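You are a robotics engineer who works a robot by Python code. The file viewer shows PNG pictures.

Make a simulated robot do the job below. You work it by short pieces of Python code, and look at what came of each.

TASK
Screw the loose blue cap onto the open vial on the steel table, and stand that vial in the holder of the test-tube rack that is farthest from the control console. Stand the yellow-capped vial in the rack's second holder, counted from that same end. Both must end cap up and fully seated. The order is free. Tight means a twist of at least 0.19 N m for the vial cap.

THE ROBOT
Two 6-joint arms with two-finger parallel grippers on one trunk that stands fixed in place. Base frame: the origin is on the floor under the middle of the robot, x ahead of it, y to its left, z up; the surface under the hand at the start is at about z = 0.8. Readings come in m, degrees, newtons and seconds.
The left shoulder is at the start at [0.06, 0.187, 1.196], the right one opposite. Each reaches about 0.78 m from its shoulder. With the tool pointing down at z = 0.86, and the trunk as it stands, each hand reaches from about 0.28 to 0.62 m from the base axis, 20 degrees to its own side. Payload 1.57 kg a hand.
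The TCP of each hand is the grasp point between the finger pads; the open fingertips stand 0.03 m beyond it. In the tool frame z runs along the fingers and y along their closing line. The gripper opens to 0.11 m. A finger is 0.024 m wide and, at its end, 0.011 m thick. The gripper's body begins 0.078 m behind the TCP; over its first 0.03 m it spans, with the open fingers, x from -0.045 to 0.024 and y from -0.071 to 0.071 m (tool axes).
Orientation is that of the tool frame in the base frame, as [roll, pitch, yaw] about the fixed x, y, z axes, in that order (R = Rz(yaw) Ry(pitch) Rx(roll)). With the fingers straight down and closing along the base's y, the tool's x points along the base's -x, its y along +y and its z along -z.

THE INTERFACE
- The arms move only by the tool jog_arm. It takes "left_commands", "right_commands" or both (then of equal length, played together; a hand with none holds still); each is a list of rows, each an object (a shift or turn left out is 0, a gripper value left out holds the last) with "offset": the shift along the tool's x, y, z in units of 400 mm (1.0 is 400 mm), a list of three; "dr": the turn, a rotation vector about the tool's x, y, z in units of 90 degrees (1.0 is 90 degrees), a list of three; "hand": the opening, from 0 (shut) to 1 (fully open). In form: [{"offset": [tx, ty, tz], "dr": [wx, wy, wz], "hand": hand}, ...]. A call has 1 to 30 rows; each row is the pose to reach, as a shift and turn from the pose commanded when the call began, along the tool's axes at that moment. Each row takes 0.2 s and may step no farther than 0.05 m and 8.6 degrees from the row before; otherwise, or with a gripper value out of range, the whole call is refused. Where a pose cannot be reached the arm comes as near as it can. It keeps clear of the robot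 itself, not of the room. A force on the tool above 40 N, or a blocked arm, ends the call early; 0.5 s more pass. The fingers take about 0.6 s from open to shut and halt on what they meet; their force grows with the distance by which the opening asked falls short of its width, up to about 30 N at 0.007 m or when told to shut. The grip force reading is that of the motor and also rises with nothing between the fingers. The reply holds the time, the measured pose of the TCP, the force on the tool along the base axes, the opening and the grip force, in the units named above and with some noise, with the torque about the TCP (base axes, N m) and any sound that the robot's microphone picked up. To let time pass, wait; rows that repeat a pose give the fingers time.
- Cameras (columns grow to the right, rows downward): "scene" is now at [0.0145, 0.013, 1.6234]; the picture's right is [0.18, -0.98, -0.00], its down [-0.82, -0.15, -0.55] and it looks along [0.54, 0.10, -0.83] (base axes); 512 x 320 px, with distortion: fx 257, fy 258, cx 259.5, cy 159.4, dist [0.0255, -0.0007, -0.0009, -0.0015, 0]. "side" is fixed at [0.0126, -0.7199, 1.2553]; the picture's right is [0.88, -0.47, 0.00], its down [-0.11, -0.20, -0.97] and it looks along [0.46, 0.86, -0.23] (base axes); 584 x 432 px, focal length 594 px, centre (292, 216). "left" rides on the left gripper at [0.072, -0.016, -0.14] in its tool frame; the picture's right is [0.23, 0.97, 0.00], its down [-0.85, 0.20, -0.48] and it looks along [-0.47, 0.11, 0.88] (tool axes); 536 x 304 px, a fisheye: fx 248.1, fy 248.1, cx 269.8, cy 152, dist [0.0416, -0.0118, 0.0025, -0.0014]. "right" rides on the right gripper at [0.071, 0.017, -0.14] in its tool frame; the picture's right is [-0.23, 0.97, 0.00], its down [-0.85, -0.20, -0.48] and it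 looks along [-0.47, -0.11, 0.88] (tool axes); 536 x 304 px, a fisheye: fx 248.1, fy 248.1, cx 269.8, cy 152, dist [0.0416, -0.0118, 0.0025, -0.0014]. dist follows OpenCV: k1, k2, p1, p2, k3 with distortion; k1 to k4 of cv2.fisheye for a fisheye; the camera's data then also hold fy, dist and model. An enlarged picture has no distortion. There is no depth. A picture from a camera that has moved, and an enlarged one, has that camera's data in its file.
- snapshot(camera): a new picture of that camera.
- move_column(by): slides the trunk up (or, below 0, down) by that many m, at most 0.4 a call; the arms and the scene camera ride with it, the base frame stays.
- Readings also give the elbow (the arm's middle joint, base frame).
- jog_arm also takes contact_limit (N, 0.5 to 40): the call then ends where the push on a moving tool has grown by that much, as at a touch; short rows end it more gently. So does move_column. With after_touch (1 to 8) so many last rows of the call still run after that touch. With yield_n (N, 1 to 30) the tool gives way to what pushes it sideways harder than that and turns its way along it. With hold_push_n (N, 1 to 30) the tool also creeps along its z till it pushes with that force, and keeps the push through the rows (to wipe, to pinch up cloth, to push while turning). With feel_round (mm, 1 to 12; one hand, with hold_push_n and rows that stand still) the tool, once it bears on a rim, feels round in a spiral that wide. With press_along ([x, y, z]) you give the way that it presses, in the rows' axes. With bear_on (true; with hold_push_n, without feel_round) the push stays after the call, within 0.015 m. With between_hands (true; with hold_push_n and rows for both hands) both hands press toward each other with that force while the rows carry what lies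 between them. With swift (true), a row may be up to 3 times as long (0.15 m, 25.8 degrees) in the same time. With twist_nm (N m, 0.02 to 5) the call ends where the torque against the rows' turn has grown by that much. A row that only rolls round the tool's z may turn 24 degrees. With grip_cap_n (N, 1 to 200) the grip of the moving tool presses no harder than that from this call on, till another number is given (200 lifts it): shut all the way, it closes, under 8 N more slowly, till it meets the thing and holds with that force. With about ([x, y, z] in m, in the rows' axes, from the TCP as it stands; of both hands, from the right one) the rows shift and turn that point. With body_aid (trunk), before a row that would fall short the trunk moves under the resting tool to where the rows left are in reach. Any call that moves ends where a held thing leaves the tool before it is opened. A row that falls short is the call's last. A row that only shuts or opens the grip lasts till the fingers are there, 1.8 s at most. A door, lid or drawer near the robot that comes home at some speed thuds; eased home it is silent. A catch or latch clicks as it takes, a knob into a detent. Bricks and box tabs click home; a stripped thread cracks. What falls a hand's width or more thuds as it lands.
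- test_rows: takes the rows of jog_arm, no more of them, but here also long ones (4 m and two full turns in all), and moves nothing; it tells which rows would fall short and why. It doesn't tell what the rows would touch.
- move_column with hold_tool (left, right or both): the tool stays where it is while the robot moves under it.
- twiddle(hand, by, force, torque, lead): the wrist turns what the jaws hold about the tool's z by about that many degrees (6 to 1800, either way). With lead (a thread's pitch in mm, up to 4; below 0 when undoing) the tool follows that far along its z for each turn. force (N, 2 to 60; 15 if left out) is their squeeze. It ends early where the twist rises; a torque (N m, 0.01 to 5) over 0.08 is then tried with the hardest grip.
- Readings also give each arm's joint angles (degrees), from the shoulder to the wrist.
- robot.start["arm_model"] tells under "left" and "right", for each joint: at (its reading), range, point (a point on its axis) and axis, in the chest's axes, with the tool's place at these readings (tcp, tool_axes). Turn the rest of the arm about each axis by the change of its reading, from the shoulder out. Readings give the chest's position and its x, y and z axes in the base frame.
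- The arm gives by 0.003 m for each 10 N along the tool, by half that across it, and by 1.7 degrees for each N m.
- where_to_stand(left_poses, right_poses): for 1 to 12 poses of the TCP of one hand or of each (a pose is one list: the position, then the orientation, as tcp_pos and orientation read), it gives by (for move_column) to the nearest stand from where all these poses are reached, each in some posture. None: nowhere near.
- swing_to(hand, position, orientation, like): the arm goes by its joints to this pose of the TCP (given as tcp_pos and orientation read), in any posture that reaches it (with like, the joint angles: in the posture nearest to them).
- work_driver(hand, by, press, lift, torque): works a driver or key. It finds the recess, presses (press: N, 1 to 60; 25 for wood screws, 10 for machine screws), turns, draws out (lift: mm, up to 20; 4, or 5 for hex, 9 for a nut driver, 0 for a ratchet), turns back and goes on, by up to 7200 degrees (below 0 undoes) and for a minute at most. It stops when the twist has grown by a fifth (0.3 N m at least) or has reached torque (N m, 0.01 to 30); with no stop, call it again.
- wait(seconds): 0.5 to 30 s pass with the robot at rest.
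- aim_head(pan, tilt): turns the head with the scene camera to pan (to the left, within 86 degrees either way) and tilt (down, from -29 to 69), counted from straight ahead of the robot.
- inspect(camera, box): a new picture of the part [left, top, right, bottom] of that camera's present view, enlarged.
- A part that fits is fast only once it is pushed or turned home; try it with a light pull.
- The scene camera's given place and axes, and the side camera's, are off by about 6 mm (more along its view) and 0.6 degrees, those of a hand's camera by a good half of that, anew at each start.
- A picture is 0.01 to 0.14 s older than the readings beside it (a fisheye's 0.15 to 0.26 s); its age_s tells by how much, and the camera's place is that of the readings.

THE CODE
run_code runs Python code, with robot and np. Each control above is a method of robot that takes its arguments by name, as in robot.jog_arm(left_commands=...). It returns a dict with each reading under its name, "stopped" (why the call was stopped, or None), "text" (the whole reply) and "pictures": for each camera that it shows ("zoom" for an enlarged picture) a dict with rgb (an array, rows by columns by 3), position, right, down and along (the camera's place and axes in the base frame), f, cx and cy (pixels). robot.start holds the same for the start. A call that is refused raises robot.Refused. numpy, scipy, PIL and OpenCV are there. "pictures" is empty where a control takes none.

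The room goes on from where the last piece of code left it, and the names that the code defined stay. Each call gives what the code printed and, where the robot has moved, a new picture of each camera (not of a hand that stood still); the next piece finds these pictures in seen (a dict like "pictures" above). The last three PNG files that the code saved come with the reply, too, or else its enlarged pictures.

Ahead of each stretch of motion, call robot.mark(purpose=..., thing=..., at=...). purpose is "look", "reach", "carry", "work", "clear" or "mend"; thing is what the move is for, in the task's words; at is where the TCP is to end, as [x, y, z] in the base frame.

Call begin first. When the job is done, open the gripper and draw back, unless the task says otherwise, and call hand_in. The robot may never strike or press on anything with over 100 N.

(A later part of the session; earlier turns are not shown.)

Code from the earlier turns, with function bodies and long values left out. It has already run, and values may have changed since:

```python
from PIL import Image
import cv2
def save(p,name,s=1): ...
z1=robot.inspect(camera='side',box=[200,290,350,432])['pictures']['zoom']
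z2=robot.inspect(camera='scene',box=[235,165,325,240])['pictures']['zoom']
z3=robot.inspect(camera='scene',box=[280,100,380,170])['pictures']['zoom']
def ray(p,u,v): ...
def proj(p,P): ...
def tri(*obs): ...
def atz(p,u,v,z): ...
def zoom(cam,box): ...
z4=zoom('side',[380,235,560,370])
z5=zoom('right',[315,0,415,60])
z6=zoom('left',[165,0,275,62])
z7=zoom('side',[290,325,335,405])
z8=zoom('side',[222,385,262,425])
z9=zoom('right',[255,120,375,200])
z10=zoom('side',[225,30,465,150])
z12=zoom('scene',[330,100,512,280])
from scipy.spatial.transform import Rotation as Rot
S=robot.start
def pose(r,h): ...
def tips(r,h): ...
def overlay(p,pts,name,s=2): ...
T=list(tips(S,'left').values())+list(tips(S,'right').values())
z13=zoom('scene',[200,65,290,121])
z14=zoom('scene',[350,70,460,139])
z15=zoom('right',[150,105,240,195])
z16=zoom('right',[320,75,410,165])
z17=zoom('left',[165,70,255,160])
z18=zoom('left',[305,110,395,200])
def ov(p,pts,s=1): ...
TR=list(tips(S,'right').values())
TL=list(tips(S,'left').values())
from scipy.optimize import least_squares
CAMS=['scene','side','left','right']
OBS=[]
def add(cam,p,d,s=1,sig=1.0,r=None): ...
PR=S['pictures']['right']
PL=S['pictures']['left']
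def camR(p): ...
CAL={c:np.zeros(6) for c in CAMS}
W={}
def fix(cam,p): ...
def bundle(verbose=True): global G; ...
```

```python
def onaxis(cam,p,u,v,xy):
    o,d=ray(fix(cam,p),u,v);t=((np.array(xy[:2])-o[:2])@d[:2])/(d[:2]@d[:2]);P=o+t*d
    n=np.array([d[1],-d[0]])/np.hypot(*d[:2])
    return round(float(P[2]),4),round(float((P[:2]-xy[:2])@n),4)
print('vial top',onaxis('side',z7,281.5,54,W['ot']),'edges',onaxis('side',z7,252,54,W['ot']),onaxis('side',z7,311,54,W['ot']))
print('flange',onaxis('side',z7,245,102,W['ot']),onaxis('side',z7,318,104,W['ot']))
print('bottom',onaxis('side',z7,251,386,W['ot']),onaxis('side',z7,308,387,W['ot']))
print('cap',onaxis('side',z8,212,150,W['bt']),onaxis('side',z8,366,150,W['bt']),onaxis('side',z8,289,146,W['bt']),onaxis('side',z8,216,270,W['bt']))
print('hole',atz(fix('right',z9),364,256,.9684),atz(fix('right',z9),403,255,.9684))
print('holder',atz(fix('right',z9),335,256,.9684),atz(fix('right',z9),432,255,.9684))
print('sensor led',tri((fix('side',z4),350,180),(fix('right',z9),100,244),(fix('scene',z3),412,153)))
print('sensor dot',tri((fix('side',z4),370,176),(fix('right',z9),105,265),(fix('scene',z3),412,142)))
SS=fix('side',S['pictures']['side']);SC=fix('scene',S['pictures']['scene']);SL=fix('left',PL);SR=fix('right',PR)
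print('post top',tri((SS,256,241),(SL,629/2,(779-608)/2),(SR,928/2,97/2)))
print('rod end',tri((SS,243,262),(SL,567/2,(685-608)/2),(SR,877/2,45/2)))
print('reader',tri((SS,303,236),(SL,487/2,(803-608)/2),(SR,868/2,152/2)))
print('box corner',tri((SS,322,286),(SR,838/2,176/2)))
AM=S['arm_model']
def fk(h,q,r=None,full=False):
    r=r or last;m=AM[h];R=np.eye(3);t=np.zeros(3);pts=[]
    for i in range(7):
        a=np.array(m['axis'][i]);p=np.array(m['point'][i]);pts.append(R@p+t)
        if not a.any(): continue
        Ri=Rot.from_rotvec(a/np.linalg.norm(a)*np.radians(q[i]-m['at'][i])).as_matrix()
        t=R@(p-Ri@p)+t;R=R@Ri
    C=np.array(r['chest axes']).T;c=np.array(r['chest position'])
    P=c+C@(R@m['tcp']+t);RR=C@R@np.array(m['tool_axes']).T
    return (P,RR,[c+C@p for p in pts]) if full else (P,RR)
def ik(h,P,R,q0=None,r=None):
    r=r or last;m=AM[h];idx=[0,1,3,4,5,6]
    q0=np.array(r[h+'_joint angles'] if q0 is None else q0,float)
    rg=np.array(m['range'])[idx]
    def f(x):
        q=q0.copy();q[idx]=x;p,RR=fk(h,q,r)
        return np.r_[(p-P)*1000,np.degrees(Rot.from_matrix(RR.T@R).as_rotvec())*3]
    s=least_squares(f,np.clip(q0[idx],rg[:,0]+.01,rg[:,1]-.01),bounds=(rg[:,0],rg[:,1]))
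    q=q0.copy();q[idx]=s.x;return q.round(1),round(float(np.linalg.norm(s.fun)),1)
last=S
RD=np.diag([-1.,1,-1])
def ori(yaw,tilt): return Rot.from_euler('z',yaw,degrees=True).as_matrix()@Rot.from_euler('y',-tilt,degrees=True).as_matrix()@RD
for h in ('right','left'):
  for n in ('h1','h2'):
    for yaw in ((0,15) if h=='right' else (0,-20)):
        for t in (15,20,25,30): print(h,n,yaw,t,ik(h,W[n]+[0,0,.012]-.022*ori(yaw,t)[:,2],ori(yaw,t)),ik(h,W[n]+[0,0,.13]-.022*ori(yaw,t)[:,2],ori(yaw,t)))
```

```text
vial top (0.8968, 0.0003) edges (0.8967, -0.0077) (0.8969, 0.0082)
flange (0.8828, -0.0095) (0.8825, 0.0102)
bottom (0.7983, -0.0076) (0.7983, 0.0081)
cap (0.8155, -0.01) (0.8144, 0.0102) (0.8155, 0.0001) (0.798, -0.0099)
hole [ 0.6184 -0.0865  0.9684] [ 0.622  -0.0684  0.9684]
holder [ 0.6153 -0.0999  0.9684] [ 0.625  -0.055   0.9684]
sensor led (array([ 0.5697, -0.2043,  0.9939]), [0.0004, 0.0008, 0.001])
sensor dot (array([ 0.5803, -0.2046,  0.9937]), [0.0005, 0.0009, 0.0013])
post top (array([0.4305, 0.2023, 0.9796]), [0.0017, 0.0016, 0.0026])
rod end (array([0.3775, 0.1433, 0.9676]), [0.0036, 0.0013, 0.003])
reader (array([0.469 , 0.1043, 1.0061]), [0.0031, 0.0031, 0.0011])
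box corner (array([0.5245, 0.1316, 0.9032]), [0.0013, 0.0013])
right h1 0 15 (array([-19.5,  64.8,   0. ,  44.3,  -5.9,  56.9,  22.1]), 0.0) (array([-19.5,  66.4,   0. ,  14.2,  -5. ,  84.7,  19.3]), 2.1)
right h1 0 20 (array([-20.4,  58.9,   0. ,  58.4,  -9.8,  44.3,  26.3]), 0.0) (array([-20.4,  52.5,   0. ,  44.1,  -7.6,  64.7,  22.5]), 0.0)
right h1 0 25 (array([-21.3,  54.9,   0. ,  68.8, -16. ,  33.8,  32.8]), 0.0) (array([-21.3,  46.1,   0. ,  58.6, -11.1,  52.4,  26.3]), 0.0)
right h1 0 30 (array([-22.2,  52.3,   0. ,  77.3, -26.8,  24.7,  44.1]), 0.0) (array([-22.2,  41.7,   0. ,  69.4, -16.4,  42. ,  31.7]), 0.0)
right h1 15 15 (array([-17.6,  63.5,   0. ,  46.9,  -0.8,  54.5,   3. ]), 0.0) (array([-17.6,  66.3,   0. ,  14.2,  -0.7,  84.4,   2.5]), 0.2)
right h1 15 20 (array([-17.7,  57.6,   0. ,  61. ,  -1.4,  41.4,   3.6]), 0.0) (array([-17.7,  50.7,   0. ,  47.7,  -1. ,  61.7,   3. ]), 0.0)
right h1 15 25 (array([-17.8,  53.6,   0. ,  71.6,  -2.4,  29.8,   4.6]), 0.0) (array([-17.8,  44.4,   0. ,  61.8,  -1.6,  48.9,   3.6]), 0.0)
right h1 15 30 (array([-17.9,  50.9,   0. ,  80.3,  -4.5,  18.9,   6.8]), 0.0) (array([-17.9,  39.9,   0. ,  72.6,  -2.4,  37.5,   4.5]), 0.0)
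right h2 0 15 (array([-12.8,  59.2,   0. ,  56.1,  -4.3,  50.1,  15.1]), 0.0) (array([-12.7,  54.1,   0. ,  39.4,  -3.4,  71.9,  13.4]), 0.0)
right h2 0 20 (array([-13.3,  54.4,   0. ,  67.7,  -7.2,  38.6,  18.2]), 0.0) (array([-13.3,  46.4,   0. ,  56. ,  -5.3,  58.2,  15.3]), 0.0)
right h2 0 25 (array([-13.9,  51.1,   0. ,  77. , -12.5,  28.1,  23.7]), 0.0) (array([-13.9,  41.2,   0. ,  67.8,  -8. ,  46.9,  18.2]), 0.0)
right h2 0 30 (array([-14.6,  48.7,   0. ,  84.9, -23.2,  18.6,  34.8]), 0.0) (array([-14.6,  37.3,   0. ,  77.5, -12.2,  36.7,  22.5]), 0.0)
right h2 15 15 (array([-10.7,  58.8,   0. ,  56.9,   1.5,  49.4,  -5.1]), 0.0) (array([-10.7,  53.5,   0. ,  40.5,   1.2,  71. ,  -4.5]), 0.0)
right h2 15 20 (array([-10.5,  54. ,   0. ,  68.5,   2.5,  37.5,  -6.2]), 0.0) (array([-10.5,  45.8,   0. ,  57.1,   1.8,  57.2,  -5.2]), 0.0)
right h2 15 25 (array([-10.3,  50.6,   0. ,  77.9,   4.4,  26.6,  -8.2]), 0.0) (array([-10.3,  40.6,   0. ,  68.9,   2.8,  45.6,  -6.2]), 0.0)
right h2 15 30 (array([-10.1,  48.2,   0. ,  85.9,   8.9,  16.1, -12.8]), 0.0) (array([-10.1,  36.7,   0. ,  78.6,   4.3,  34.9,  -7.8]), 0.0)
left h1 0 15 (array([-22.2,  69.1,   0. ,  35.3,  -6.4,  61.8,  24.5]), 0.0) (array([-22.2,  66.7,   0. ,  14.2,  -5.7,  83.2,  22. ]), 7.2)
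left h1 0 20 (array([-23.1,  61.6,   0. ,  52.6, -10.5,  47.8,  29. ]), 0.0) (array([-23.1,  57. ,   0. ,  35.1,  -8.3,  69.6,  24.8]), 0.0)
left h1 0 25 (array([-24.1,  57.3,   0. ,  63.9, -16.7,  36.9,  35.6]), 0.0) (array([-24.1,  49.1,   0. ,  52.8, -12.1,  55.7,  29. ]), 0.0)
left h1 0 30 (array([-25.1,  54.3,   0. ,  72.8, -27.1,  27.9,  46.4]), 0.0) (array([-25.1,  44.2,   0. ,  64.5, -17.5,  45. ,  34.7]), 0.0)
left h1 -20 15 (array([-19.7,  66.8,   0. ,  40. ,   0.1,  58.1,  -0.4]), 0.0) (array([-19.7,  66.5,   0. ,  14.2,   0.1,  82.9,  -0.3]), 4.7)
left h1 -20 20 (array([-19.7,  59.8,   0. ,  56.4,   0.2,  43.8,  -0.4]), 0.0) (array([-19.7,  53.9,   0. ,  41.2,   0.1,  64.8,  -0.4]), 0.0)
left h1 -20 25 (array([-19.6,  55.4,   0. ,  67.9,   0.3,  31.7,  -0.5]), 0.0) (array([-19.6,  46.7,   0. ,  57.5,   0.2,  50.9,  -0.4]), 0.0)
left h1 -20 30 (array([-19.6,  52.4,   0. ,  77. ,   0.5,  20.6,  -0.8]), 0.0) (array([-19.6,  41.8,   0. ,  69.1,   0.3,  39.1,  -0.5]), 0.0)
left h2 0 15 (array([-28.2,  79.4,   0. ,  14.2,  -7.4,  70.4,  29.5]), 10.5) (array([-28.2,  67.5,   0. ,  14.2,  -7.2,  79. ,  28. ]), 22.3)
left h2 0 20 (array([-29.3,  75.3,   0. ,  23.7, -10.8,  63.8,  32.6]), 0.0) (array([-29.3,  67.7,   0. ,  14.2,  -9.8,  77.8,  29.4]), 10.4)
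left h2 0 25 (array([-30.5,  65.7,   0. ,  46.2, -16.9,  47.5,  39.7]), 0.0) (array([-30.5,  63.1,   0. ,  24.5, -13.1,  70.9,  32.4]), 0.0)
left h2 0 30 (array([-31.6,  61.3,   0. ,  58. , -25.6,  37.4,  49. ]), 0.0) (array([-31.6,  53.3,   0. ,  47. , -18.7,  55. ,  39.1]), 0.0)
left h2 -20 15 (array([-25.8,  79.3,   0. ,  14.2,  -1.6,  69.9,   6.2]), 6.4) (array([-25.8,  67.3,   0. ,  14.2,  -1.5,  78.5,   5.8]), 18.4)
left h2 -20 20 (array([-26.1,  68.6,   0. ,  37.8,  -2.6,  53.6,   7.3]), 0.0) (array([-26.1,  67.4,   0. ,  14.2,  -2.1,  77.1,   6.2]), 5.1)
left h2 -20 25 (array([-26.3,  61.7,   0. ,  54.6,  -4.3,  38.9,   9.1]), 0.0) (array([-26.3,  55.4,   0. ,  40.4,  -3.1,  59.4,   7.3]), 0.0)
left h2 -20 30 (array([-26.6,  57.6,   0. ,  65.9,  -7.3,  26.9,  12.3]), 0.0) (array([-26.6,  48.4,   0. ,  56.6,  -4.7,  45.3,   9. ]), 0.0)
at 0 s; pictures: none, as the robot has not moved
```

```python
from scipy.interpolate import CubicSpline, PchipInterpolator
from scipy.spatial.transform import Slerp
from scipy.spatial import cKDTree
SH={'left':np.array([.06,.1862]),'right':np.array([.06,-.1885])}
def azim(h,P): return np.degrees(np.arctan2(P[1]-SH[h][1],P[0]-SH[h][0]))
def tcp_of(tip,R): return np.array(tip)-.03*R[:,2]
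def tip_of(r,h): p,R=pose(r,h);return p+.03*R[:,2]
def eul(R): return Rot.from_matrix(R).as_euler('xyz',degrees=True)
def rows(h,path,r=None):
    p0,R0=pose(r or last,h);out=[]
    for P,R,g in path:
        d={'offset':(R0.T@(P-p0)/.4).tolist(),'dr':(Rot.from_matrix(R0.T@R).as_rotvec()/(np.pi/2)).tolist()}
        if g is not None: d['hand']=float(np.clip(g/.11,0,1))
        out.append(d)
    return out
def ease(n,a=.25):
    t=(np.arange(n)+.5)/n;v=np.minimum(1,np.minimum(t,1-t)/a);v=np.sin(v*np.pi/2);return np.cumsum(v)/v.sum()
def curve(pts):
    pts=np.array(pts,float);s=np.r_[0,np.cumsum(np.linalg.norm(np.diff(pts,axis=0),axis=1))];s/=s[-1]
    return PchipInterpolator(s,pts),s
def box(lo,hi,d=.008):
    return np.array(np.meshgrid(*[np.linspace(a,b,max(2,int((b-a)/d)+1)) for a,b in zip(lo,hi)])).reshape(3,-1).T
def handpts(h,P,R,g):
    cy=.017 if h=='right' else -.016
    w=max(.056,g/2+.016)
    L=np.vstack([box([-.012,g/2,-.078],[.012,g/2+.014,.03]),box([-.012,-g/2-.014,-.078],[.012,-g/2,.03]),box([-.045,-w,-.13],[.024,w,-.078]),box([-.04,-.04,-.19],[.04,.04,-.13]),box([.05,cy-.022,-.18],[.105,cy+.022,-.13]),box([-.05,-.05,-.29],[.05,.05,-.19],.012)])
    return P+L@R.T
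def check(h,path,other=None):
    q=last[h+'_joint angles'];o='left' if h=='right' else 'right';g=last[h+'_finger_gap']
    for i,(P,R,gg) in enumerate(path):
        g=g if gg is None else gg
        q,e=ik(h,P,R,q)
        oo=handpts(o,*pose(last,o),last[o+'_finger_gap']) if other is None else handpts(o,other[i][0],other[i][1],other[i][2] or .03)
        print(i,(P+.03*R[:,2]).round(3),q,e,'hands',cKDTree(oo).query(handpts(h,P,R,g))[0].min().round(3))
def show(r,hs=('left','right')):
    global last
    last=r
    print('t',r['time'],'stopped',r['stopped'])
    for h in hs: print(h,'tip',tip_of(r,h).round(4),r[h+'_orientation'],'F',r[h+'_ft_force'],'T',r[h+'_wrist_torque'],'gap',r[h+'_finger_gap'],r[h+'_gripper_force'],r[h+'_joint angles'])
    ex={k:v for k,v in r.items() if k not in S}
    print('chest',r['chest position'],ex)
TILT=22
Ry=ori(azim('right',W['yt']),TILT)
pre=W['yt']+[0,0,-.012]-.04*Ry[:,2]
c,s=curve([tip_of(last,'right'),[.36,-.04,1.08],[.333,.06,.975],pre])
path=[]
for u in ease(16):
    tp=c(u);R=ori(azim('right',tp),TILT*min(1,u*1.15));path.append((tcp_of(tp,R),R,.11+(.046-.11)*min(1,u*1.5)))
check('right',path)
print(robot.test_rows(right_commands=rows('right',path))['text'])
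for yaw in (60,75,90):
    for t in (55,60,65):
        R=ori(yaw,t);P=np.r_[W['ot'][:2],.845]-.015*R[:,2]
        print(yaw,t,ik('right',P,R,[0,70,0,100,70,50,-70]),handpts('right',P,R,.05)[:,2].min().round(3))
print('console',tri((fix('scene',z12),398,133),(SR,294/2,253/2)),tri((fix('scene',z12),347,241),(SR,324/2,66/2)))
```

```text
0 [ 0.418 -0.18   1.222] [-1.4 14.7  0.  75.8  0.  89.1 -0. ] 0.0 hands 0.173
1 [ 0.412 -0.168  1.21 ] [-3.4 12.2  0.  82.   0.  84.4 -0. ] 0.0 hands 0.162
2 [ 0.404 -0.15   1.192] [-6.3  9.1  0.  90.2  0.  77.7 -0. ] 0.0 hands 0.146
3 [ 0.394 -0.13   1.171] [-10.    6.3   0.   98.6   0.   70.1  -0. ] 0.0 hands 0.128
4 [ 0.385 -0.108  1.15 ] [-13.9   4.5   0.  106.1   0.   62.6  -0. ] 0.0 hands 0.111
5 [ 0.377 -0.087  1.128] [-17.8   3.5   0.  112.7   0.   55.   -0. ] 0.0 hands 0.098
6 [ 0.369 -0.066  1.107] [-21.7   3.4   0.  118.4   0.   47.4  -0. ] 0.0 hands 0.091
7 [ 0.361 -0.045  1.085] [-25.5   4.4   0.  123.3   0.   39.7  -0. ] 0.0 hands 0.089
8 [ 0.354 -0.022  1.063] [-29.5   6.2   0.  127.3   0.   31.9  -0. ] 0.0 hands 0.086
9 [0.346 0.002 1.042] [-33.6   9.    0.  130.4   0.   24.   -0. ] 0.0 hands 0.082
10 [0.34  0.025 1.02 ] [-37.4  12.7   0.  132.7   0.   16.1  -0. ] 0.0 hands 0.086
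11 [0.335 0.046 0.997] [-40.5  17.4   0.  134.2   0.    8.   -0. ] 0.0 hands 0.093
12 [0.333 0.061 0.973] [-42.4  22.9   0.  134.9   1.    0.2  -1. ] 0.0 hands 0.096
13 [0.334 0.07  0.949] [-43.3  28.6   0.  133.5  -0.   -4.1   0. ] 0.0 hands 0.1
14 [0.336 0.075 0.932] [-43.7  32.6   0.  132.2  -0.   -6.8   0. ] 0.0 hands 0.099
15 [0.337 0.077 0.925] [-43.7  34.    0.  131.7  -0.   -7.8   0. ] 0.0 hands 0.098
every row is in reach
60 55 (array([   5.9,   71. ,    0. ,  112.4,  104.9,   53.2, -172. ]), 35.5) 0.827
60 60 (array([   8.6,   75. ,    0. ,  109. ,  101.7,   58.4, -172. ]), 39.9) 0.827
60 65 (array([  11. ,   79.5,    0. ,  104.8,   98.7,   63.7, -172. ]), 43.6) 0.811
75 55 (array([   7.7,   73.2,    0. ,  104.8,   90.4,   54.2, -172. ]), 16.5) 0.827
75 60 (array([   9.9,   77.1,    0. ,  101.1,   88.2,   59.4, -172. ]), 18.9) 0.827
75 65 (array([  11.9,   81.3,    0. ,   96.8,   86.3,   64.7, -172. ]), 20.7) 0.811
90 55 (array([   7.7,   75.2,    0. ,   96.1,   76.5,   56.6, -169.7]), 0.0) 0.827
90 60 (array([   9.6,   79. ,    0. ,   92.4,   75.7,   61.8, -170.4]), 0.0) 0.827
90 65 (array([  11.3,   83.1,    0. ,   88.1,   74.9,   67. , -170.6]), 0.0) 0.811
console (array([ 0.4499, -0.4237,  1.0119]), [0.0007, 0.0007]) (array([ 0.2985, -0.3669,  0.9354]), [0.0004, 0.0004])
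at 0 s; pictures: scene, side
```

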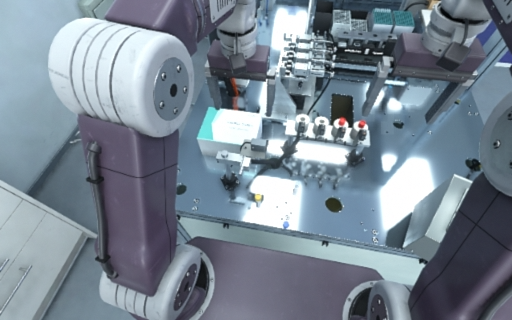

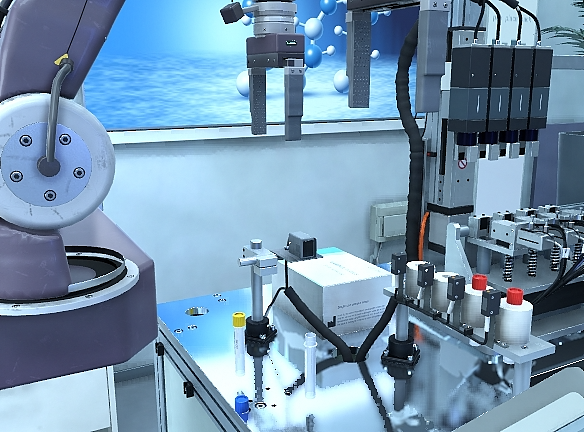

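```python
robot.mark(purpose='reach',thing='yellow-capped vial',at=tcp_of(W['yt']+[0,0,-.012],Ry).tolist())
r=robot.jog_arm(right_commands=rows('right',path));show(r);rA=r
print(r['text'])
u,v=proj(fix('right',r['pictures']['right']) if 'right' in r['pictures'] else fix('right',robot.snapshot(camera='right')['pictures']['right']),W['yt'])
zA=zoom('right',[u-55,v-70,u+55,v+40])
zB=zoom('side',[195,270,275,350])
save(ov(fix('right',zA),[W['yt'],np.r_[W['yt'][:2],.798]]+list(tips(r,'right').values()),2),'a.png')
save(ov(fix('side',zB),[W['yt']]+list(tips(r,'right').values()),2),'b.png')
```

```text
t 3.8 stopped None
left tip [0.4391 0.1364 1.1668] [-180.0, -0.1, -180.0] F [-0.4, -0.6, 0.4] T [-0.01, 0.03, -0.01] gap 0.1101 0.1 [-7.8, 19.7, 0.0, 80.5, 0.1, 79.8, 7.8]
right tip [0.3376 0.076  0.9234] [-179.9, 21.9, -136.1] F [-0.5, 0.7, -0.2] T [0.0, 0.01, -0.03] gap 0.0471 0.1 [-43.6, 34.1, 0.0, 132.2, -0.3, -8.2, 0.0]
chest [-0.0002, 0.0014, 1.1957] {"right joints allow a turn about the tool's z of": [170.0, -170.0]}
time: 3.8
left_tcp_pos: [0.4392, 0.1364, 1.1968]
left_orientation: [-180.0, -0.1, -180.0]
left_ft_force: [-0.4, -0.6, 0.4]
left_wrist_torque: [-0.01, 0.03, -0.01]
left_finger_gap: 0.1101
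left_gripper_force: 0.1
left_joint angles: [-7.8, 19.7, 0.0, 80.5, 0.1, 79.8, 7.8]
left_elbow: [0.1886, 0.1713, 1.4531]
right_tcp_pos: [0.3295, 0.0683, 0.9512]
right_orientation: [-179.9, 21.9, -136.1]
right_ft_force: [-0.5, 0.7, -0.2]
right_wrist_torque: [0.0, 0.01, -0.03]
right_finger_gap: 0.0471
right_gripper_force: 0.1
right_joint angles: [-43.6, 34.1, 0.0, 132.2, -0.3, -8.2, 0.0]
right_elbow: [0.1927, -0.0604, 1.4164]
right joints allow a turn about the tool's z of: [170.0, -170.0]
trunk travel left (down, up): [-0.724, 0.266]
chest position: [-0.0002, 0.0014, 1.1957]
chest axes: [[1.0, 0.0, -0.001], [0.0, 1.0, -0.0005], [0.001, 0.0005, 1.0]]
head pan, tilt: [10.3, 56.5]
at 4 s; pictures: scene, right, side, a.png, b.png
```

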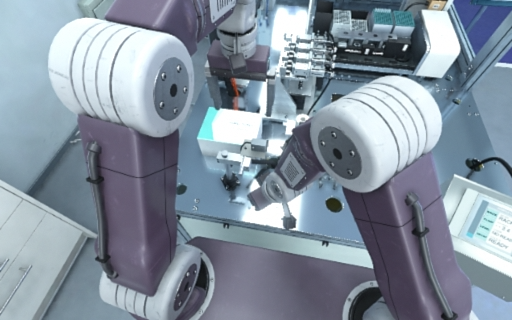

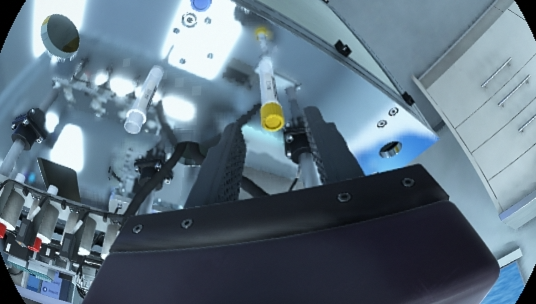

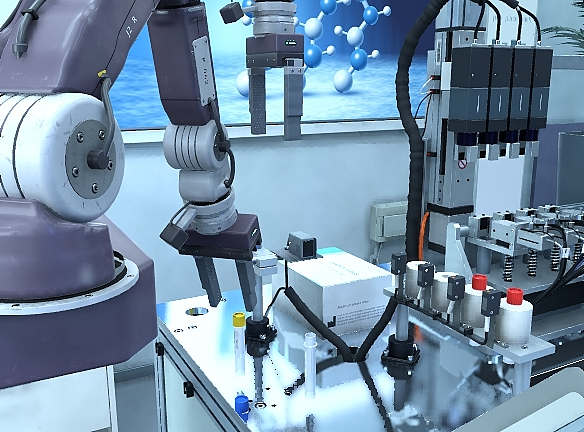

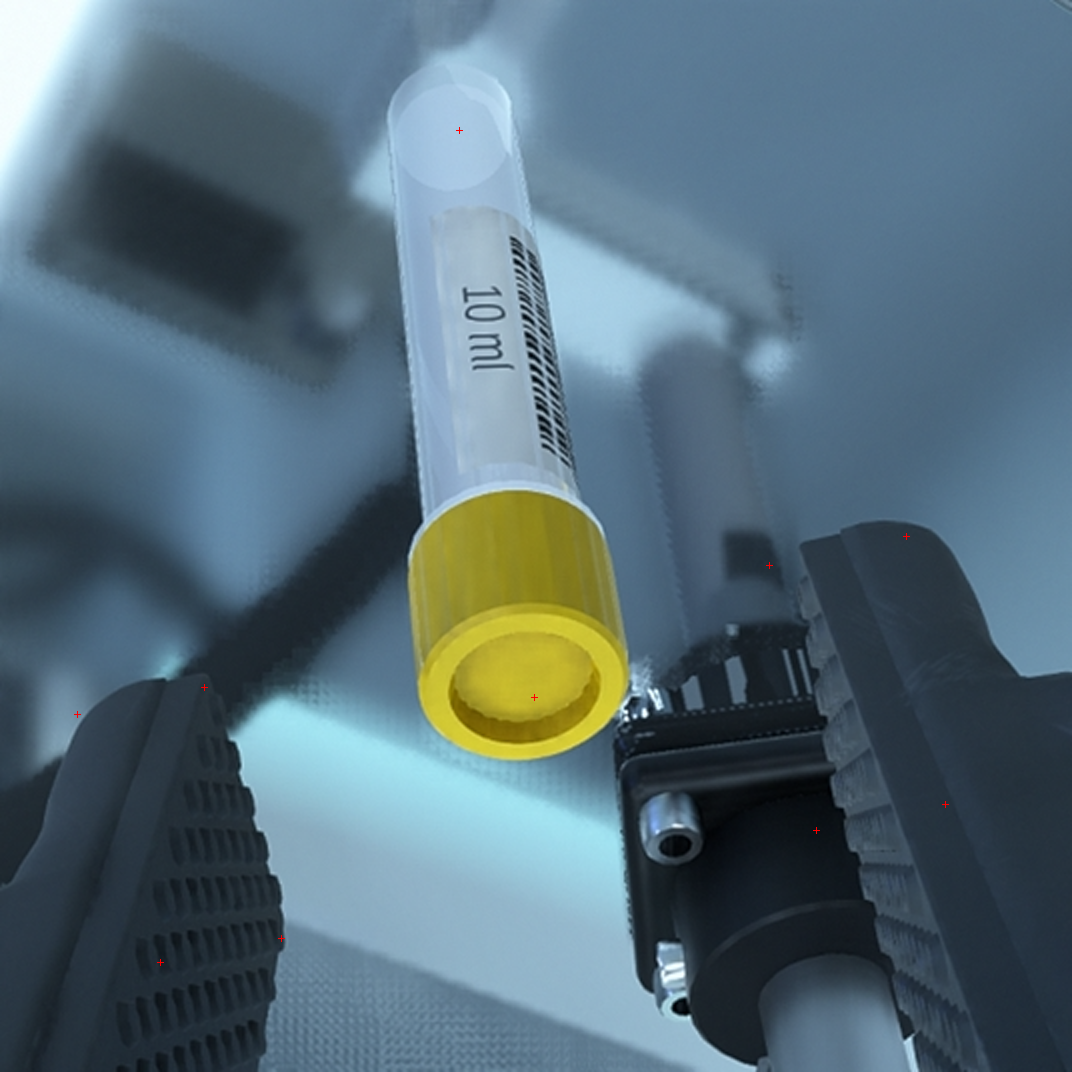

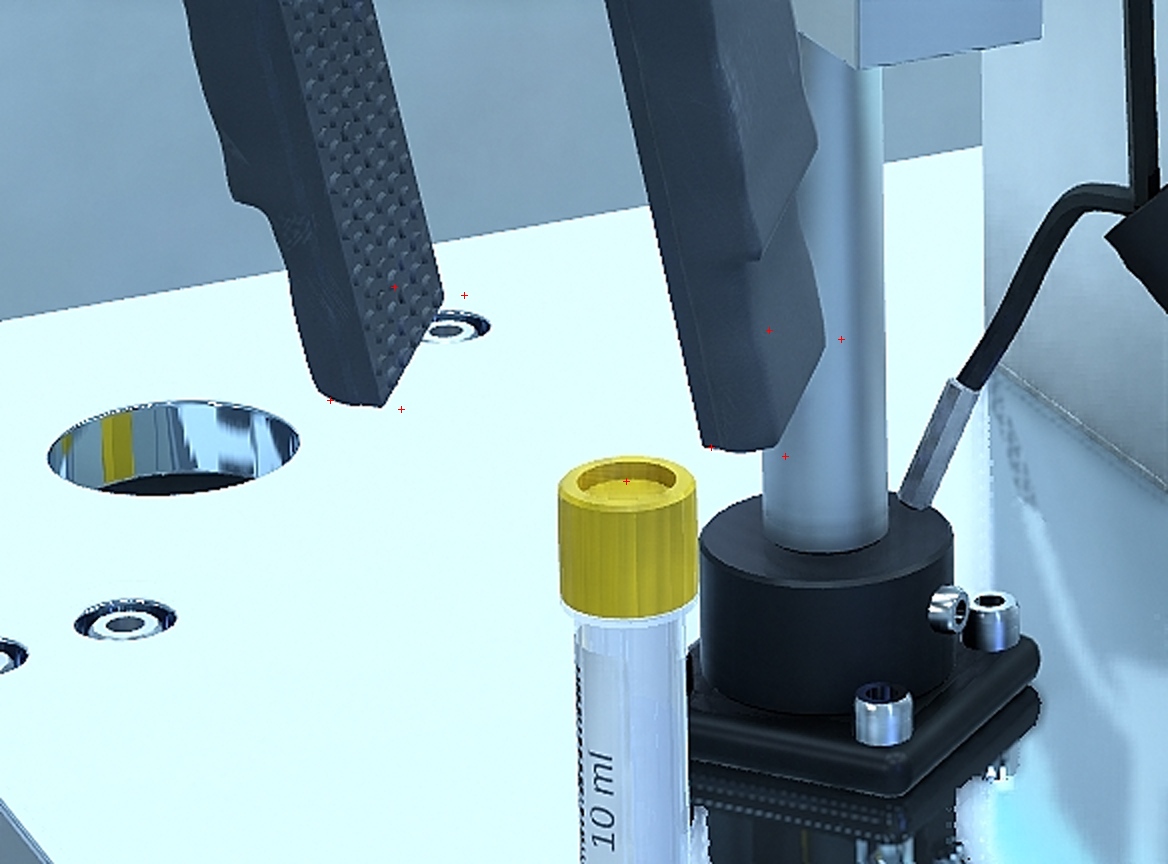

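```python
def rel(p,r,h):
    P,R=pose(r,h);return (R.T@(p['position']-P)).round(4),np.degrees(Rot.from_matrix(R.T@camR(p)).as_rotvec()).round(2)
print(rel(PR,S,'right'),rel(zA,rA,'right'),rel(seen['right'],rA,'right'))
rr=robot.snapshot(camera='right');print(rr['text'])
zC=zoom('right',[115,0,255,140])
zD=zoom('right',[0,185,110,295])
pts=[W[n] for n in W]
save(ov(fix('right',zC),pts,2),'a.png');save(ov(fix('right',zD),pts,2),'b.png')
```

```text
(array([ 0.069 ,  0.015 , -0.1402]), array([-20.42, -25.7 , 100.86])) (array([ 0.0706,  0.0164, -0.1418]), array([-20.37, -25.54, 100.72])) (array([ 0.0706,  0.0164, -0.1418]), array([-20.37, -25.54, 100.72]))
taken
at 4 s; pictures: a.png, b.png
```

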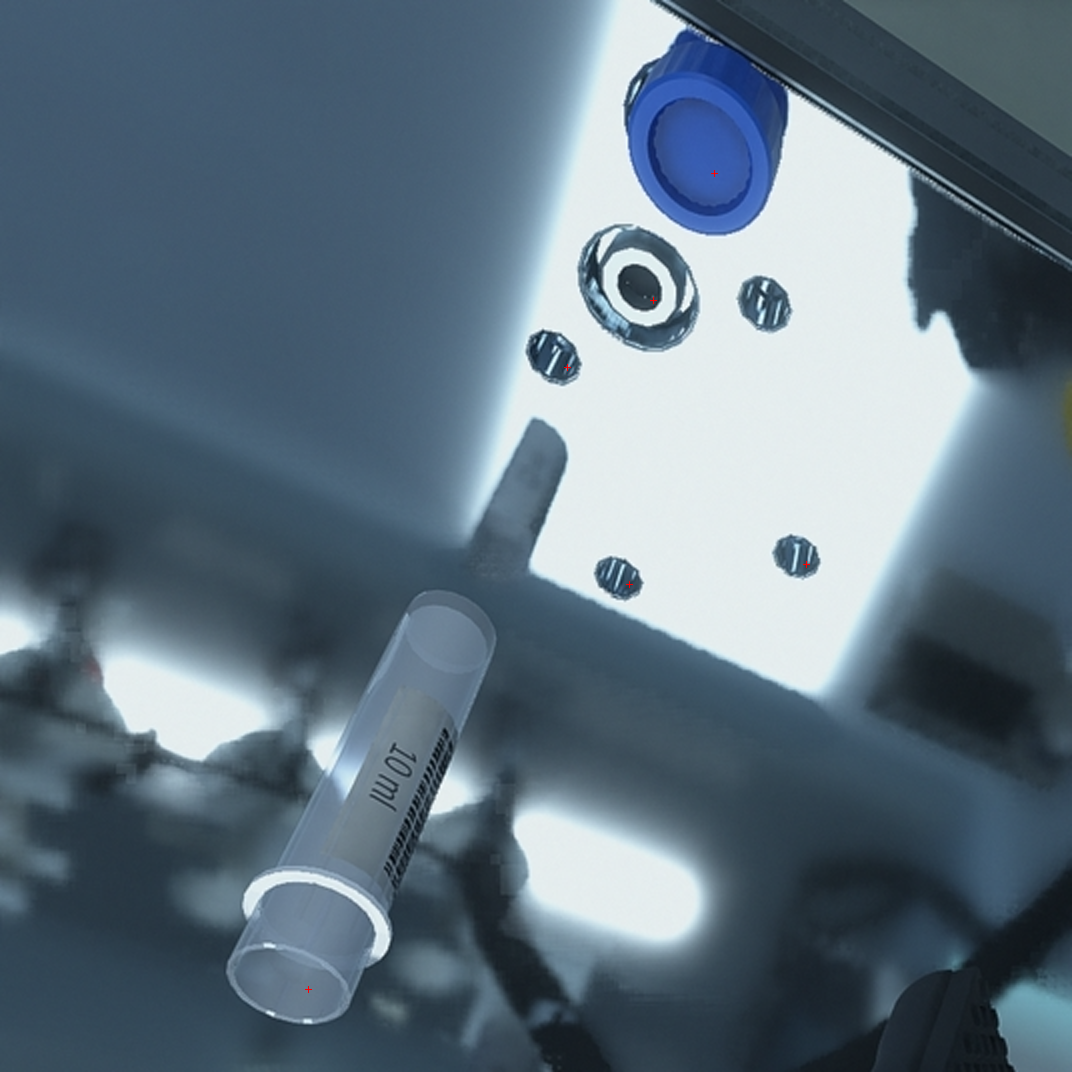

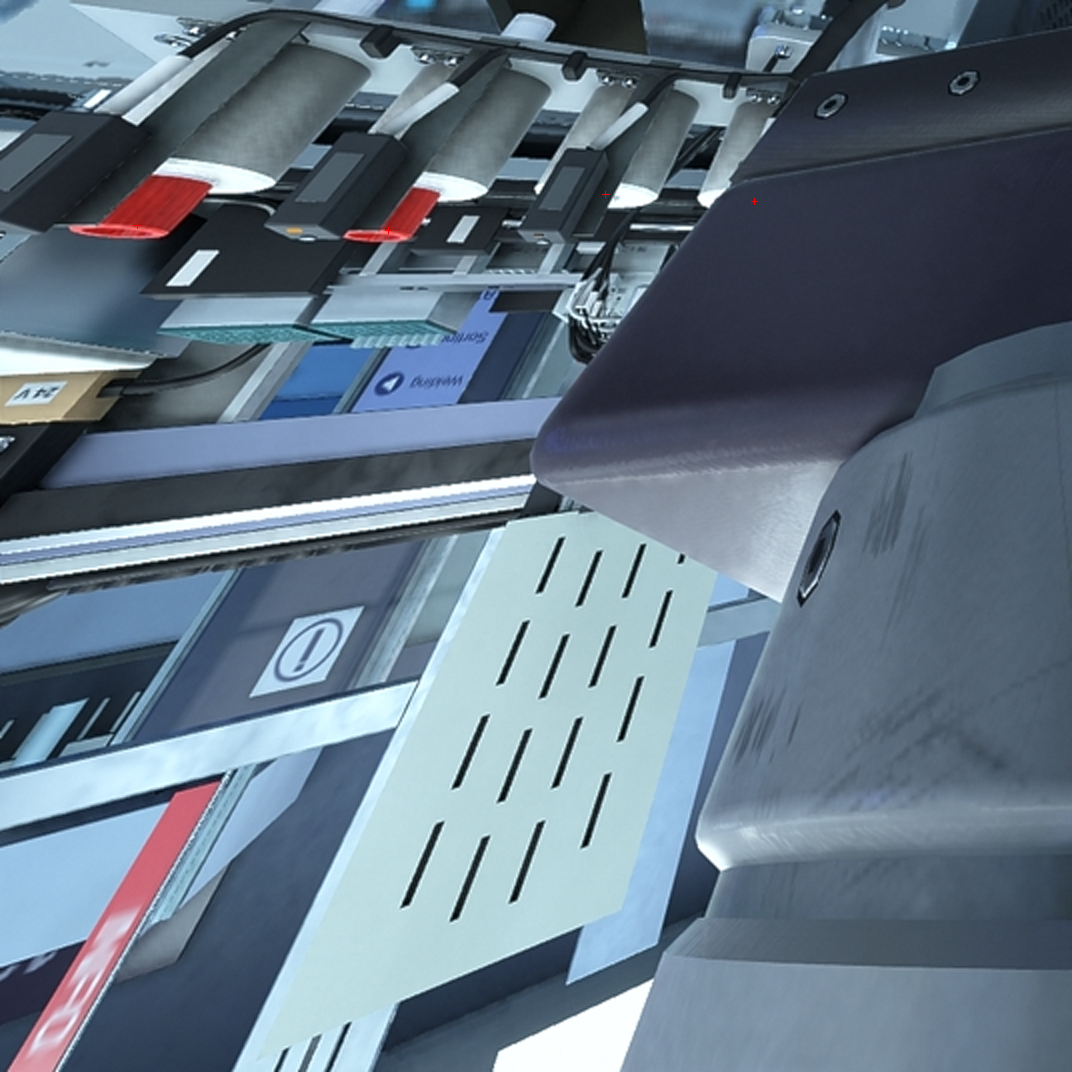

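```python
for c_ in ('left','scene','right'):
    for i in range(2):
        p=robot.snapshot(camera=c_)['pictures'][c_];print(c_,p['position'],p['along'],'start',S['pictures'][c_]['position'],S['pictures'][c_]['along'])
print(rr.keys())
print('commanded',path[-1][0],eul(path[-1][1]))
print(path[-1][1].T@(zA['position']-path[-1][0]))
print(rel(PL,S,'left'),rel(PL,rA,'left'))
print(fk('right',rA['right_joint angles'],rA)[0],fk('right',S['right_joint angles'],S)[0],fk('left',S['left_joint angles'],S)[0])
```

```text
left [0.366  0.1204 1.3384] [ 0.4645  0.1082 -0.879 ] start [0.367  0.1185 1.3382] [ 0.4658  0.1093 -0.8781]
left [0.366  0.1204 1.3384] [ 0.4645  0.1082 -0.879 ] start [0.367  0.1185 1.3382] [ 0.4658  0.1093 -0.8781]
scene [0.0142 0.014  1.6234] [ 0.5424  0.0979 -0.8344] start [0.0145 0.013  1.6234] [ 0.5423  0.0984 -0.8344]
scene [0.0142 0.014  1.6234] [ 0.5424  0.0979 -0.8344] start [0.0145 0.013  1.6234] [ 0.5423  0.0984 -0.8344]
right [ 0.2326 -0.0018  1.0564] [ 0.6225  0.4481 -0.6417] start [ 0.3514 -0.1688  1.3961] [ 0.465  -0.1092 -0.8785]
right [ 0.2326 -0.0018  1.0564] [ 0.6225  0.4481 -0.6417] start [ 0.3514 -0.1688  1.3961] [ 0.465  -0.1092 -0.8785]
dict_keys(['stopped', 'text', 'taken', 'pictures'])
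commanded [0.32922281 0.06907756 0.95321891] [-180.           22.         -136.26635282]
[ 0.07151015  0.01558263 -0.14017636]
(array([ 0.0722, -0.0177, -0.1404]), array([-24.13, -19.27,  75.1 ])) (array([ 0.0724, -0.0179, -0.1413]), array([-24.21, -19.21,  75.12]))
[0.32648478 0.06962156 0.95216373] [ 0.41938625 -0.18543825  1.25521735] [0.43744733 0.13396134 1.19840155]
at 4 s; pictures: none, as the robot has not moved
```

```python
MP={'right':np.array([.071,.017,-.14]),'left':np.array([.072,-.016,-.14])}
MR={'right':Rot.from_rotvec(np.radians([-20.395,-25.62,100.79])).as_matrix(),'left':Rot.from_rotvec(np.radians([-24.17,-19.24,75.11])).as_matrix()}
ST={}   # (hand,time)-> correction
def hpose(r,h):
    P,R=pose(r,h);c=ST.get((h,r['time']),np.zeros(6));return P+c[:3],Rot.from_rotvec(c[3:]).as_matrix()@R
def fix(cam,p,r=None,PR_=None):
    q=dict(p);c=CAL[cam]
    if cam in MP:
        P,R=PR_ or hpose(r or last,cam);o=P+R@MP[cam];M=R@MR[cam]
    else: o=S['pictures'][cam]['position'];M=camR(S['pictures'][cam])
    q['position']=o+M@c[:3];q['right'],q['down'],q['along']=(M@Rot.from_rotvec(c[3:]).as_matrix()).T
    return q
def bundle(verbose=True):
    global G
    names=sorted({o[2] for o in OBS if isinstance(o[2],str)})
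    names=[n for n in names if sum(o[2]==n for o in OBS)>1]
    X0=[tri(*[(fix(o[0],o[1],o[6]),o[3],o[4]) for o in OBS if o[2]==n])[0] for n in names]
    g0=np.array([.0115,0,.03,.024,.025,.045,-.085,.8])
    pre=[];sts={};camp={}
    for cam,p,n,u,v,sg,r in OBS:
        if isinstance(n,str) and n not in names: continue
        dc=np.linalg.solve(np.array([p['right'],p['down'],p['along']]).T,ray(p,u,v)[1]);dc/=np.linalg.norm(dc)
        if cam in MP: sts[(cam,r['time'])]=pose(r,cam);camp.setdefault((cam,r['time']),(p['position'],camR(p)))
        if not isinstance(n,str): sts[(n[0],r['time'])]=pose(r,n[0])
        pre.append((cam,dc,n,sg/p['f'],r))
    keys=list(sts);ns=len(keys);k0=32+6*ns
    FX={c:(S['pictures'][c]['position'],camR(S['pictures'][c])) for c in ('scene','side')}
    def res(x):
        c=dict(zip(CAMS,x[:24].reshape(4,6)));g=x[24:32];st=x[32:k0].reshape(-1,6);X=x[k0:].reshape(-1,3);out=[]
        Rs={k:Rot.from_rotvec(v[3:]).as_matrix() for k,v in c.items()}
        HP={k:(sts[k][0]+d[:3],Rot.from_rotvec(d[3:]).as_matrix()@sts[k][1]) for k,d in zip(keys,st)}
        for cam,dc,n,sg,r in pre:
            if cam in MP: P,R=HP[(cam,r['time'])];o=P+R@MP[cam];M=R@MR[cam]
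            else: o,M=FX[cam]
            if isinstance(n,str): P=X[names.index(n)]
            else:
                tp,tR=HP[(n[0],r['time'])];gap=r[n[0]+'_finger_gap']
                L={'p':[n[2]*g[0],n[3]*(gap/2+g[1]),g[2]],'s1':[g[3],n[3]*g[4],g[6]],'s2':[g[3],n[3]*g[5],g[6]]}[n[1]]
                P=tp+tR@L
            q=Rs[cam].T@(M.T@(P-o)-c[cam][:3]);D=np.linalg.norm(q)
            out.append((q/D-dc)/np.hypot(sg,.0001/D))
        pr=[c[k]/np.array([s]*3+[a]*3) for k,(s,a) in zip(CAMS,[(.006,.01),(.006,.01),(.003,.006),(.003,.006)])]
        pr.append(st/np.array([.0008]*3+[.0017]*3))
        for k,(o,M) in camp.items():
            P,R=HP[k];pr.append((P+R@MP[k[0]]-o)/.0012);pr.append(Rot.from_matrix(M.T@R@MR[k[0]]).as_rotvec()/.002)
        pr.append((g-g0)/np.array([.001,.001,.0007,.003,.01,.01,.01,.02]))
        pr.append([(X[i,2]-g[7])/.0005 for i,n in enumerate(names) if n.startswith('T_')])
        ix=names.index
        for a,b in (('h1','h2'),('r3','r4')): pr.append([(X[ix(a),2]-X[ix(b),2])/.0002])
        for a,b in (('yt','T_yb'),('ot','T_ob')):
            if b in names: pr.append((X[ix(a),:2]-X[ix(b),:2])/.0002)
        H=[X[ix(a),:2] for a in ('h1','h2','r3','r4')]
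        pr.append((H[0]-2*H[1]+H[2])/.0005);pr.append((H[1]-2*H[2]+H[3])/.0005)
        return np.concatenate(out+[np.ravel(k) for k in pr])
    x0=np.concatenate([np.ravel([CAL[c] for c in CAMS]),G,np.ravel([ST.get(k,np.zeros(6)) for k in keys]),np.ravel(X0)])
    s=least_squares(res,x0,x_scale=.001,max_nfev=15)
    for i,c in enumerate(CAMS): CAL[c]=s.x[6*i:6*i+6]
    G=s.x[24:32]
    for i,k in enumerate(keys): ST[k]=s.x[32+6*i:38+6*i]
    sd=np.sqrt(np.diag(np.linalg.inv(s.jac.T@s.jac)))
    for i,n in enumerate(names): W[n]=s.x[k0+3*i:k0+3+3*i]
    r=res(s.x)
    if verbose:
        for c in CAMS: print(c,(CAL[c][:3]*1e3).round(1),np.degrees(CAL[c][3:]).round(2))
        for k in keys: print(k,(ST[k][:3]*1e3).round(1),np.degrees(ST[k][3:]).round(2))
        print('G',G.round(4),'rms',np.sqrt(np.mean(r**2)).round(2))
        for i,n in enumerate(names):
            if not n.startswith('T_'): print(n,W[n].round(4),(sd[k0+3*i:k0+3+3*i]*1e3).round(1))
        for i,k in enumerate(pre):
            e=np.linalg.norm(r[3*i:3*i+3])
            if e>2.5: print('outlier',k[0],k[2],k[4]['time'],e.round(1))
OBS[:]=[o for o in OBS if not(o[0]=='left' and o[2] in('r3','r4'))]
add('right',zA,{'yt':(524,686),'T_yb':(450,123)},s=2,sig=2,r=rA)
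add('right',zA,{('right','p',1,-1):(207,675),('right','p',1,1):(802,542)},s=2,sig=6,r=rA)
add('right',zC,{'bt':(704,154),'ot':(289,983),'T_b':(639,287),'T_s':(796.5,556),'T_s2':(618.5,578),'T_s3':(553.5,356.5),'T_ob':(450,630)},s=2,sig=2,r=rA)
add('right',zD,{'r3':(378,236),'r4':(119,231)},s=2,sig=3,r=rA)
add('side',zB,{'yt':(627,479),'T_hL':(173.5,448),'T_l2':(125,619)},s=2,sig=2,r=rA)
add('side',zB,{('right','p',1,1):(383,406),('right','p',-1,1):(444,297),('right','p',1,-1):(703,446)},s=2,sig=4,r=rA)
add('side',z7,{'ot':(281.5,54),'T_ob':(279.5,386.5)},sig=1.5)
add('side',z1,{'T_yb':(186,256)},sig=1.5)
bundle()
```

```text
scene [-5.9 -0.1 13.2] [-0.12 -0.15  0.22]
side [-1.  -2.9  2.8] [ 0.15 -0.05  0.07]
left [ 0.3 -0.9 -3. ] [ 0.02  0.04 -0.19]
right [-3.4  0.5 -2.9] [ 0.18 -0.   -0.22]
('right', 0.0) [ 0.6 -0.9 -0.3] [-0.03 -0.02 -0.02]
('left', 0.0) [ 0.4 -1.1  0.6] [-0.05 -0.02  0.  ]
('right', 3.8) [-0.5  0.5  0.5] [-0.03  0.06  0.06]
G [ 0.0116  0.0009  0.0302  0.0237  0.0251  0.0458 -0.087   0.7994] rms 0.36
bt [ 0.3098 -0.0097  0.8166] [0.7 0.6 1.2]
h1 [ 0.6198 -0.0157  0.9694] [1.2 0.9 1.2]
h2 [ 0.6199 -0.0785  0.9694] [1.  0.8 1.2]
ot [ 0.4131 -0.0259  0.8975] [0.7 0.6 0.9]
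r3 [ 0.6199 -0.1413  0.9869] [0.9 0.8 1.1]
r4 [ 0.6196 -0.204   0.9869] [1.  0.8 1.1]
yt [0.3492 0.0862 0.9011] [0.6 0.6 0.9]
at 4 s; pictures: none, as the robot has not moved
```

```python
CMD={'right':hpose(rA,'right'),'left':hpose(S,'left')}
def rows(h,path):
    p0,R0=CMD[h];out=[]
    for P,R,g in path:
        d={'offset':(R0.T@(P-p0)/.4).tolist(),'dr':(Rot.from_matrix(R0.T@R).as_rotvec()/(np.pi/2)).tolist()}
        if g is not None: d['hand']=float(np.clip(g/.11,0,1))
        out.append(d)
    return out
def go(left=None,right=None,**k):
    a={h+'_commands':rows(h,p) for h,p in (('left',left),('right',right)) if p}
    r=robot.jog_arm(**a,**k);show(r)
    for h,p in (('left',left),('right',right)):
        if p:
            e=pose(r,h)[0]-p[-1][0];print(h,'reading - aim',(e*1e3).round(1))
            CMD[h]=(p[-1][0].copy(),p[-1][1].copy()) if not r['stopped'] and np.linalg.norm(e)<.004 else pose(r,h)
    return r
def line(h,P1,R1,n,g0=None,g1=None,start=None):
    P0,R0=start or CMD[h];sl=Slerp([0,1],Rot.from_matrix([R0,R1]))
    return [(P0+(P1-P0)*u,sl(min(u,1)).as_matrix(),None if g0 is None else g0+(g1-g0)*u) for u in ease(n)]
fw=np.r_[Ry[:2,2],0];fw/=np.linalg.norm(fw)
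Pg=tcp_of(W['yt']+[0,0,-.011]+.002*fw,Ry)
r=go(right=line('right',Pg,Ry,5,.046,.032)+[(Pg,Ry,0.)]);rB=r
u,v=proj(fix('right',r['pictures']['right']),W['yt'])
zE=zoom('right',[u-65,v-105,u+55,v+15])
zF=zoom('side',[195,290,285,380])
save(ov(fix('right',zE),[W['yt'],W['T_yb']]+list(tips(r,'right').values()),2),'a.png')
save(ov(fix('side',zF),[W['yt'],W['T_yb']]+list(tips(r,'right').values()),2),'b.png')
```

```text
t 5.9 stopped None
left tip [0.4392 0.1366 1.1667] [-180.0, -0.1, -180.0] F [0.9, -0.3, 0.4] T [-0.02, 0.04, 0.02] gap 0.1101 0.2 [-7.8, 19.7, 0.0, 80.5, 0.1, 79.8, 7.8]
right tip [0.3523 0.0876 0.8908] [-180.0, 21.9, -136.6] F [0.0, 0.6, 0.5] T [0.0, -0.04, 0.0] gap 0.0194 30.0 [-43.5, 42.3, 0.0, 126.8, 0.2, -11.1, -0.2]
chest [-0.0001, 0.0016, 1.1957] {"right joints allow a turn about the tool's z of": [170.0, -170.0]}
right reading - aim [1.7 0.1 0.7]
Traceback (most recent call last):
  File "code14", line 24, in <module>
    u,v=proj(fix('right',r['pictures']['right']),W['yt'])
                         ~~~~~~~~~~~~~^^^^^^^^^
KeyError: 'right'
at 6 s; pictures: scene, right, side
```

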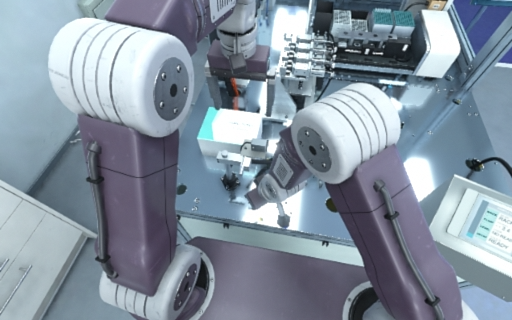

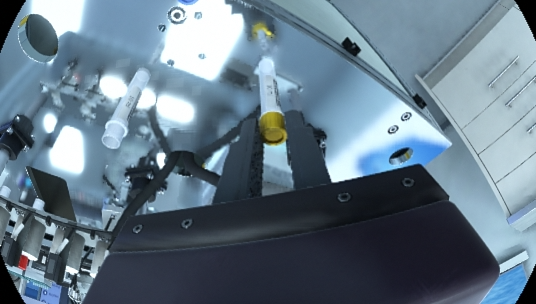

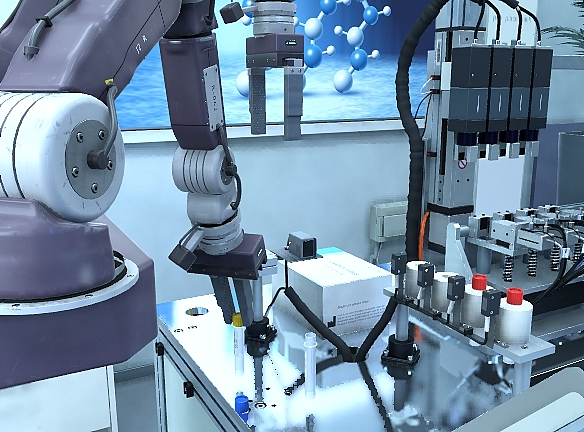

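```python
zE=zoom('right',[220,48,325,153])
zF=zoom('side',[195,290,285,380])
save(ov(fix('right',zE),[W['yt'],W['T_yb']]+list(tips(r,'right').values()),2),'a.png')
save(ov(fix('side',zF),[W['yt'],W['T_yb']]+list(tips(r,'right').values()),2),'b.png')
print(rel(zE,rB,'right'))
```

```text
(array([ 0.0719,  0.0163, -0.1416]), array([-20.45, -25.71, 100.67]))
at 6 s; pictures: a.png, b.png
```

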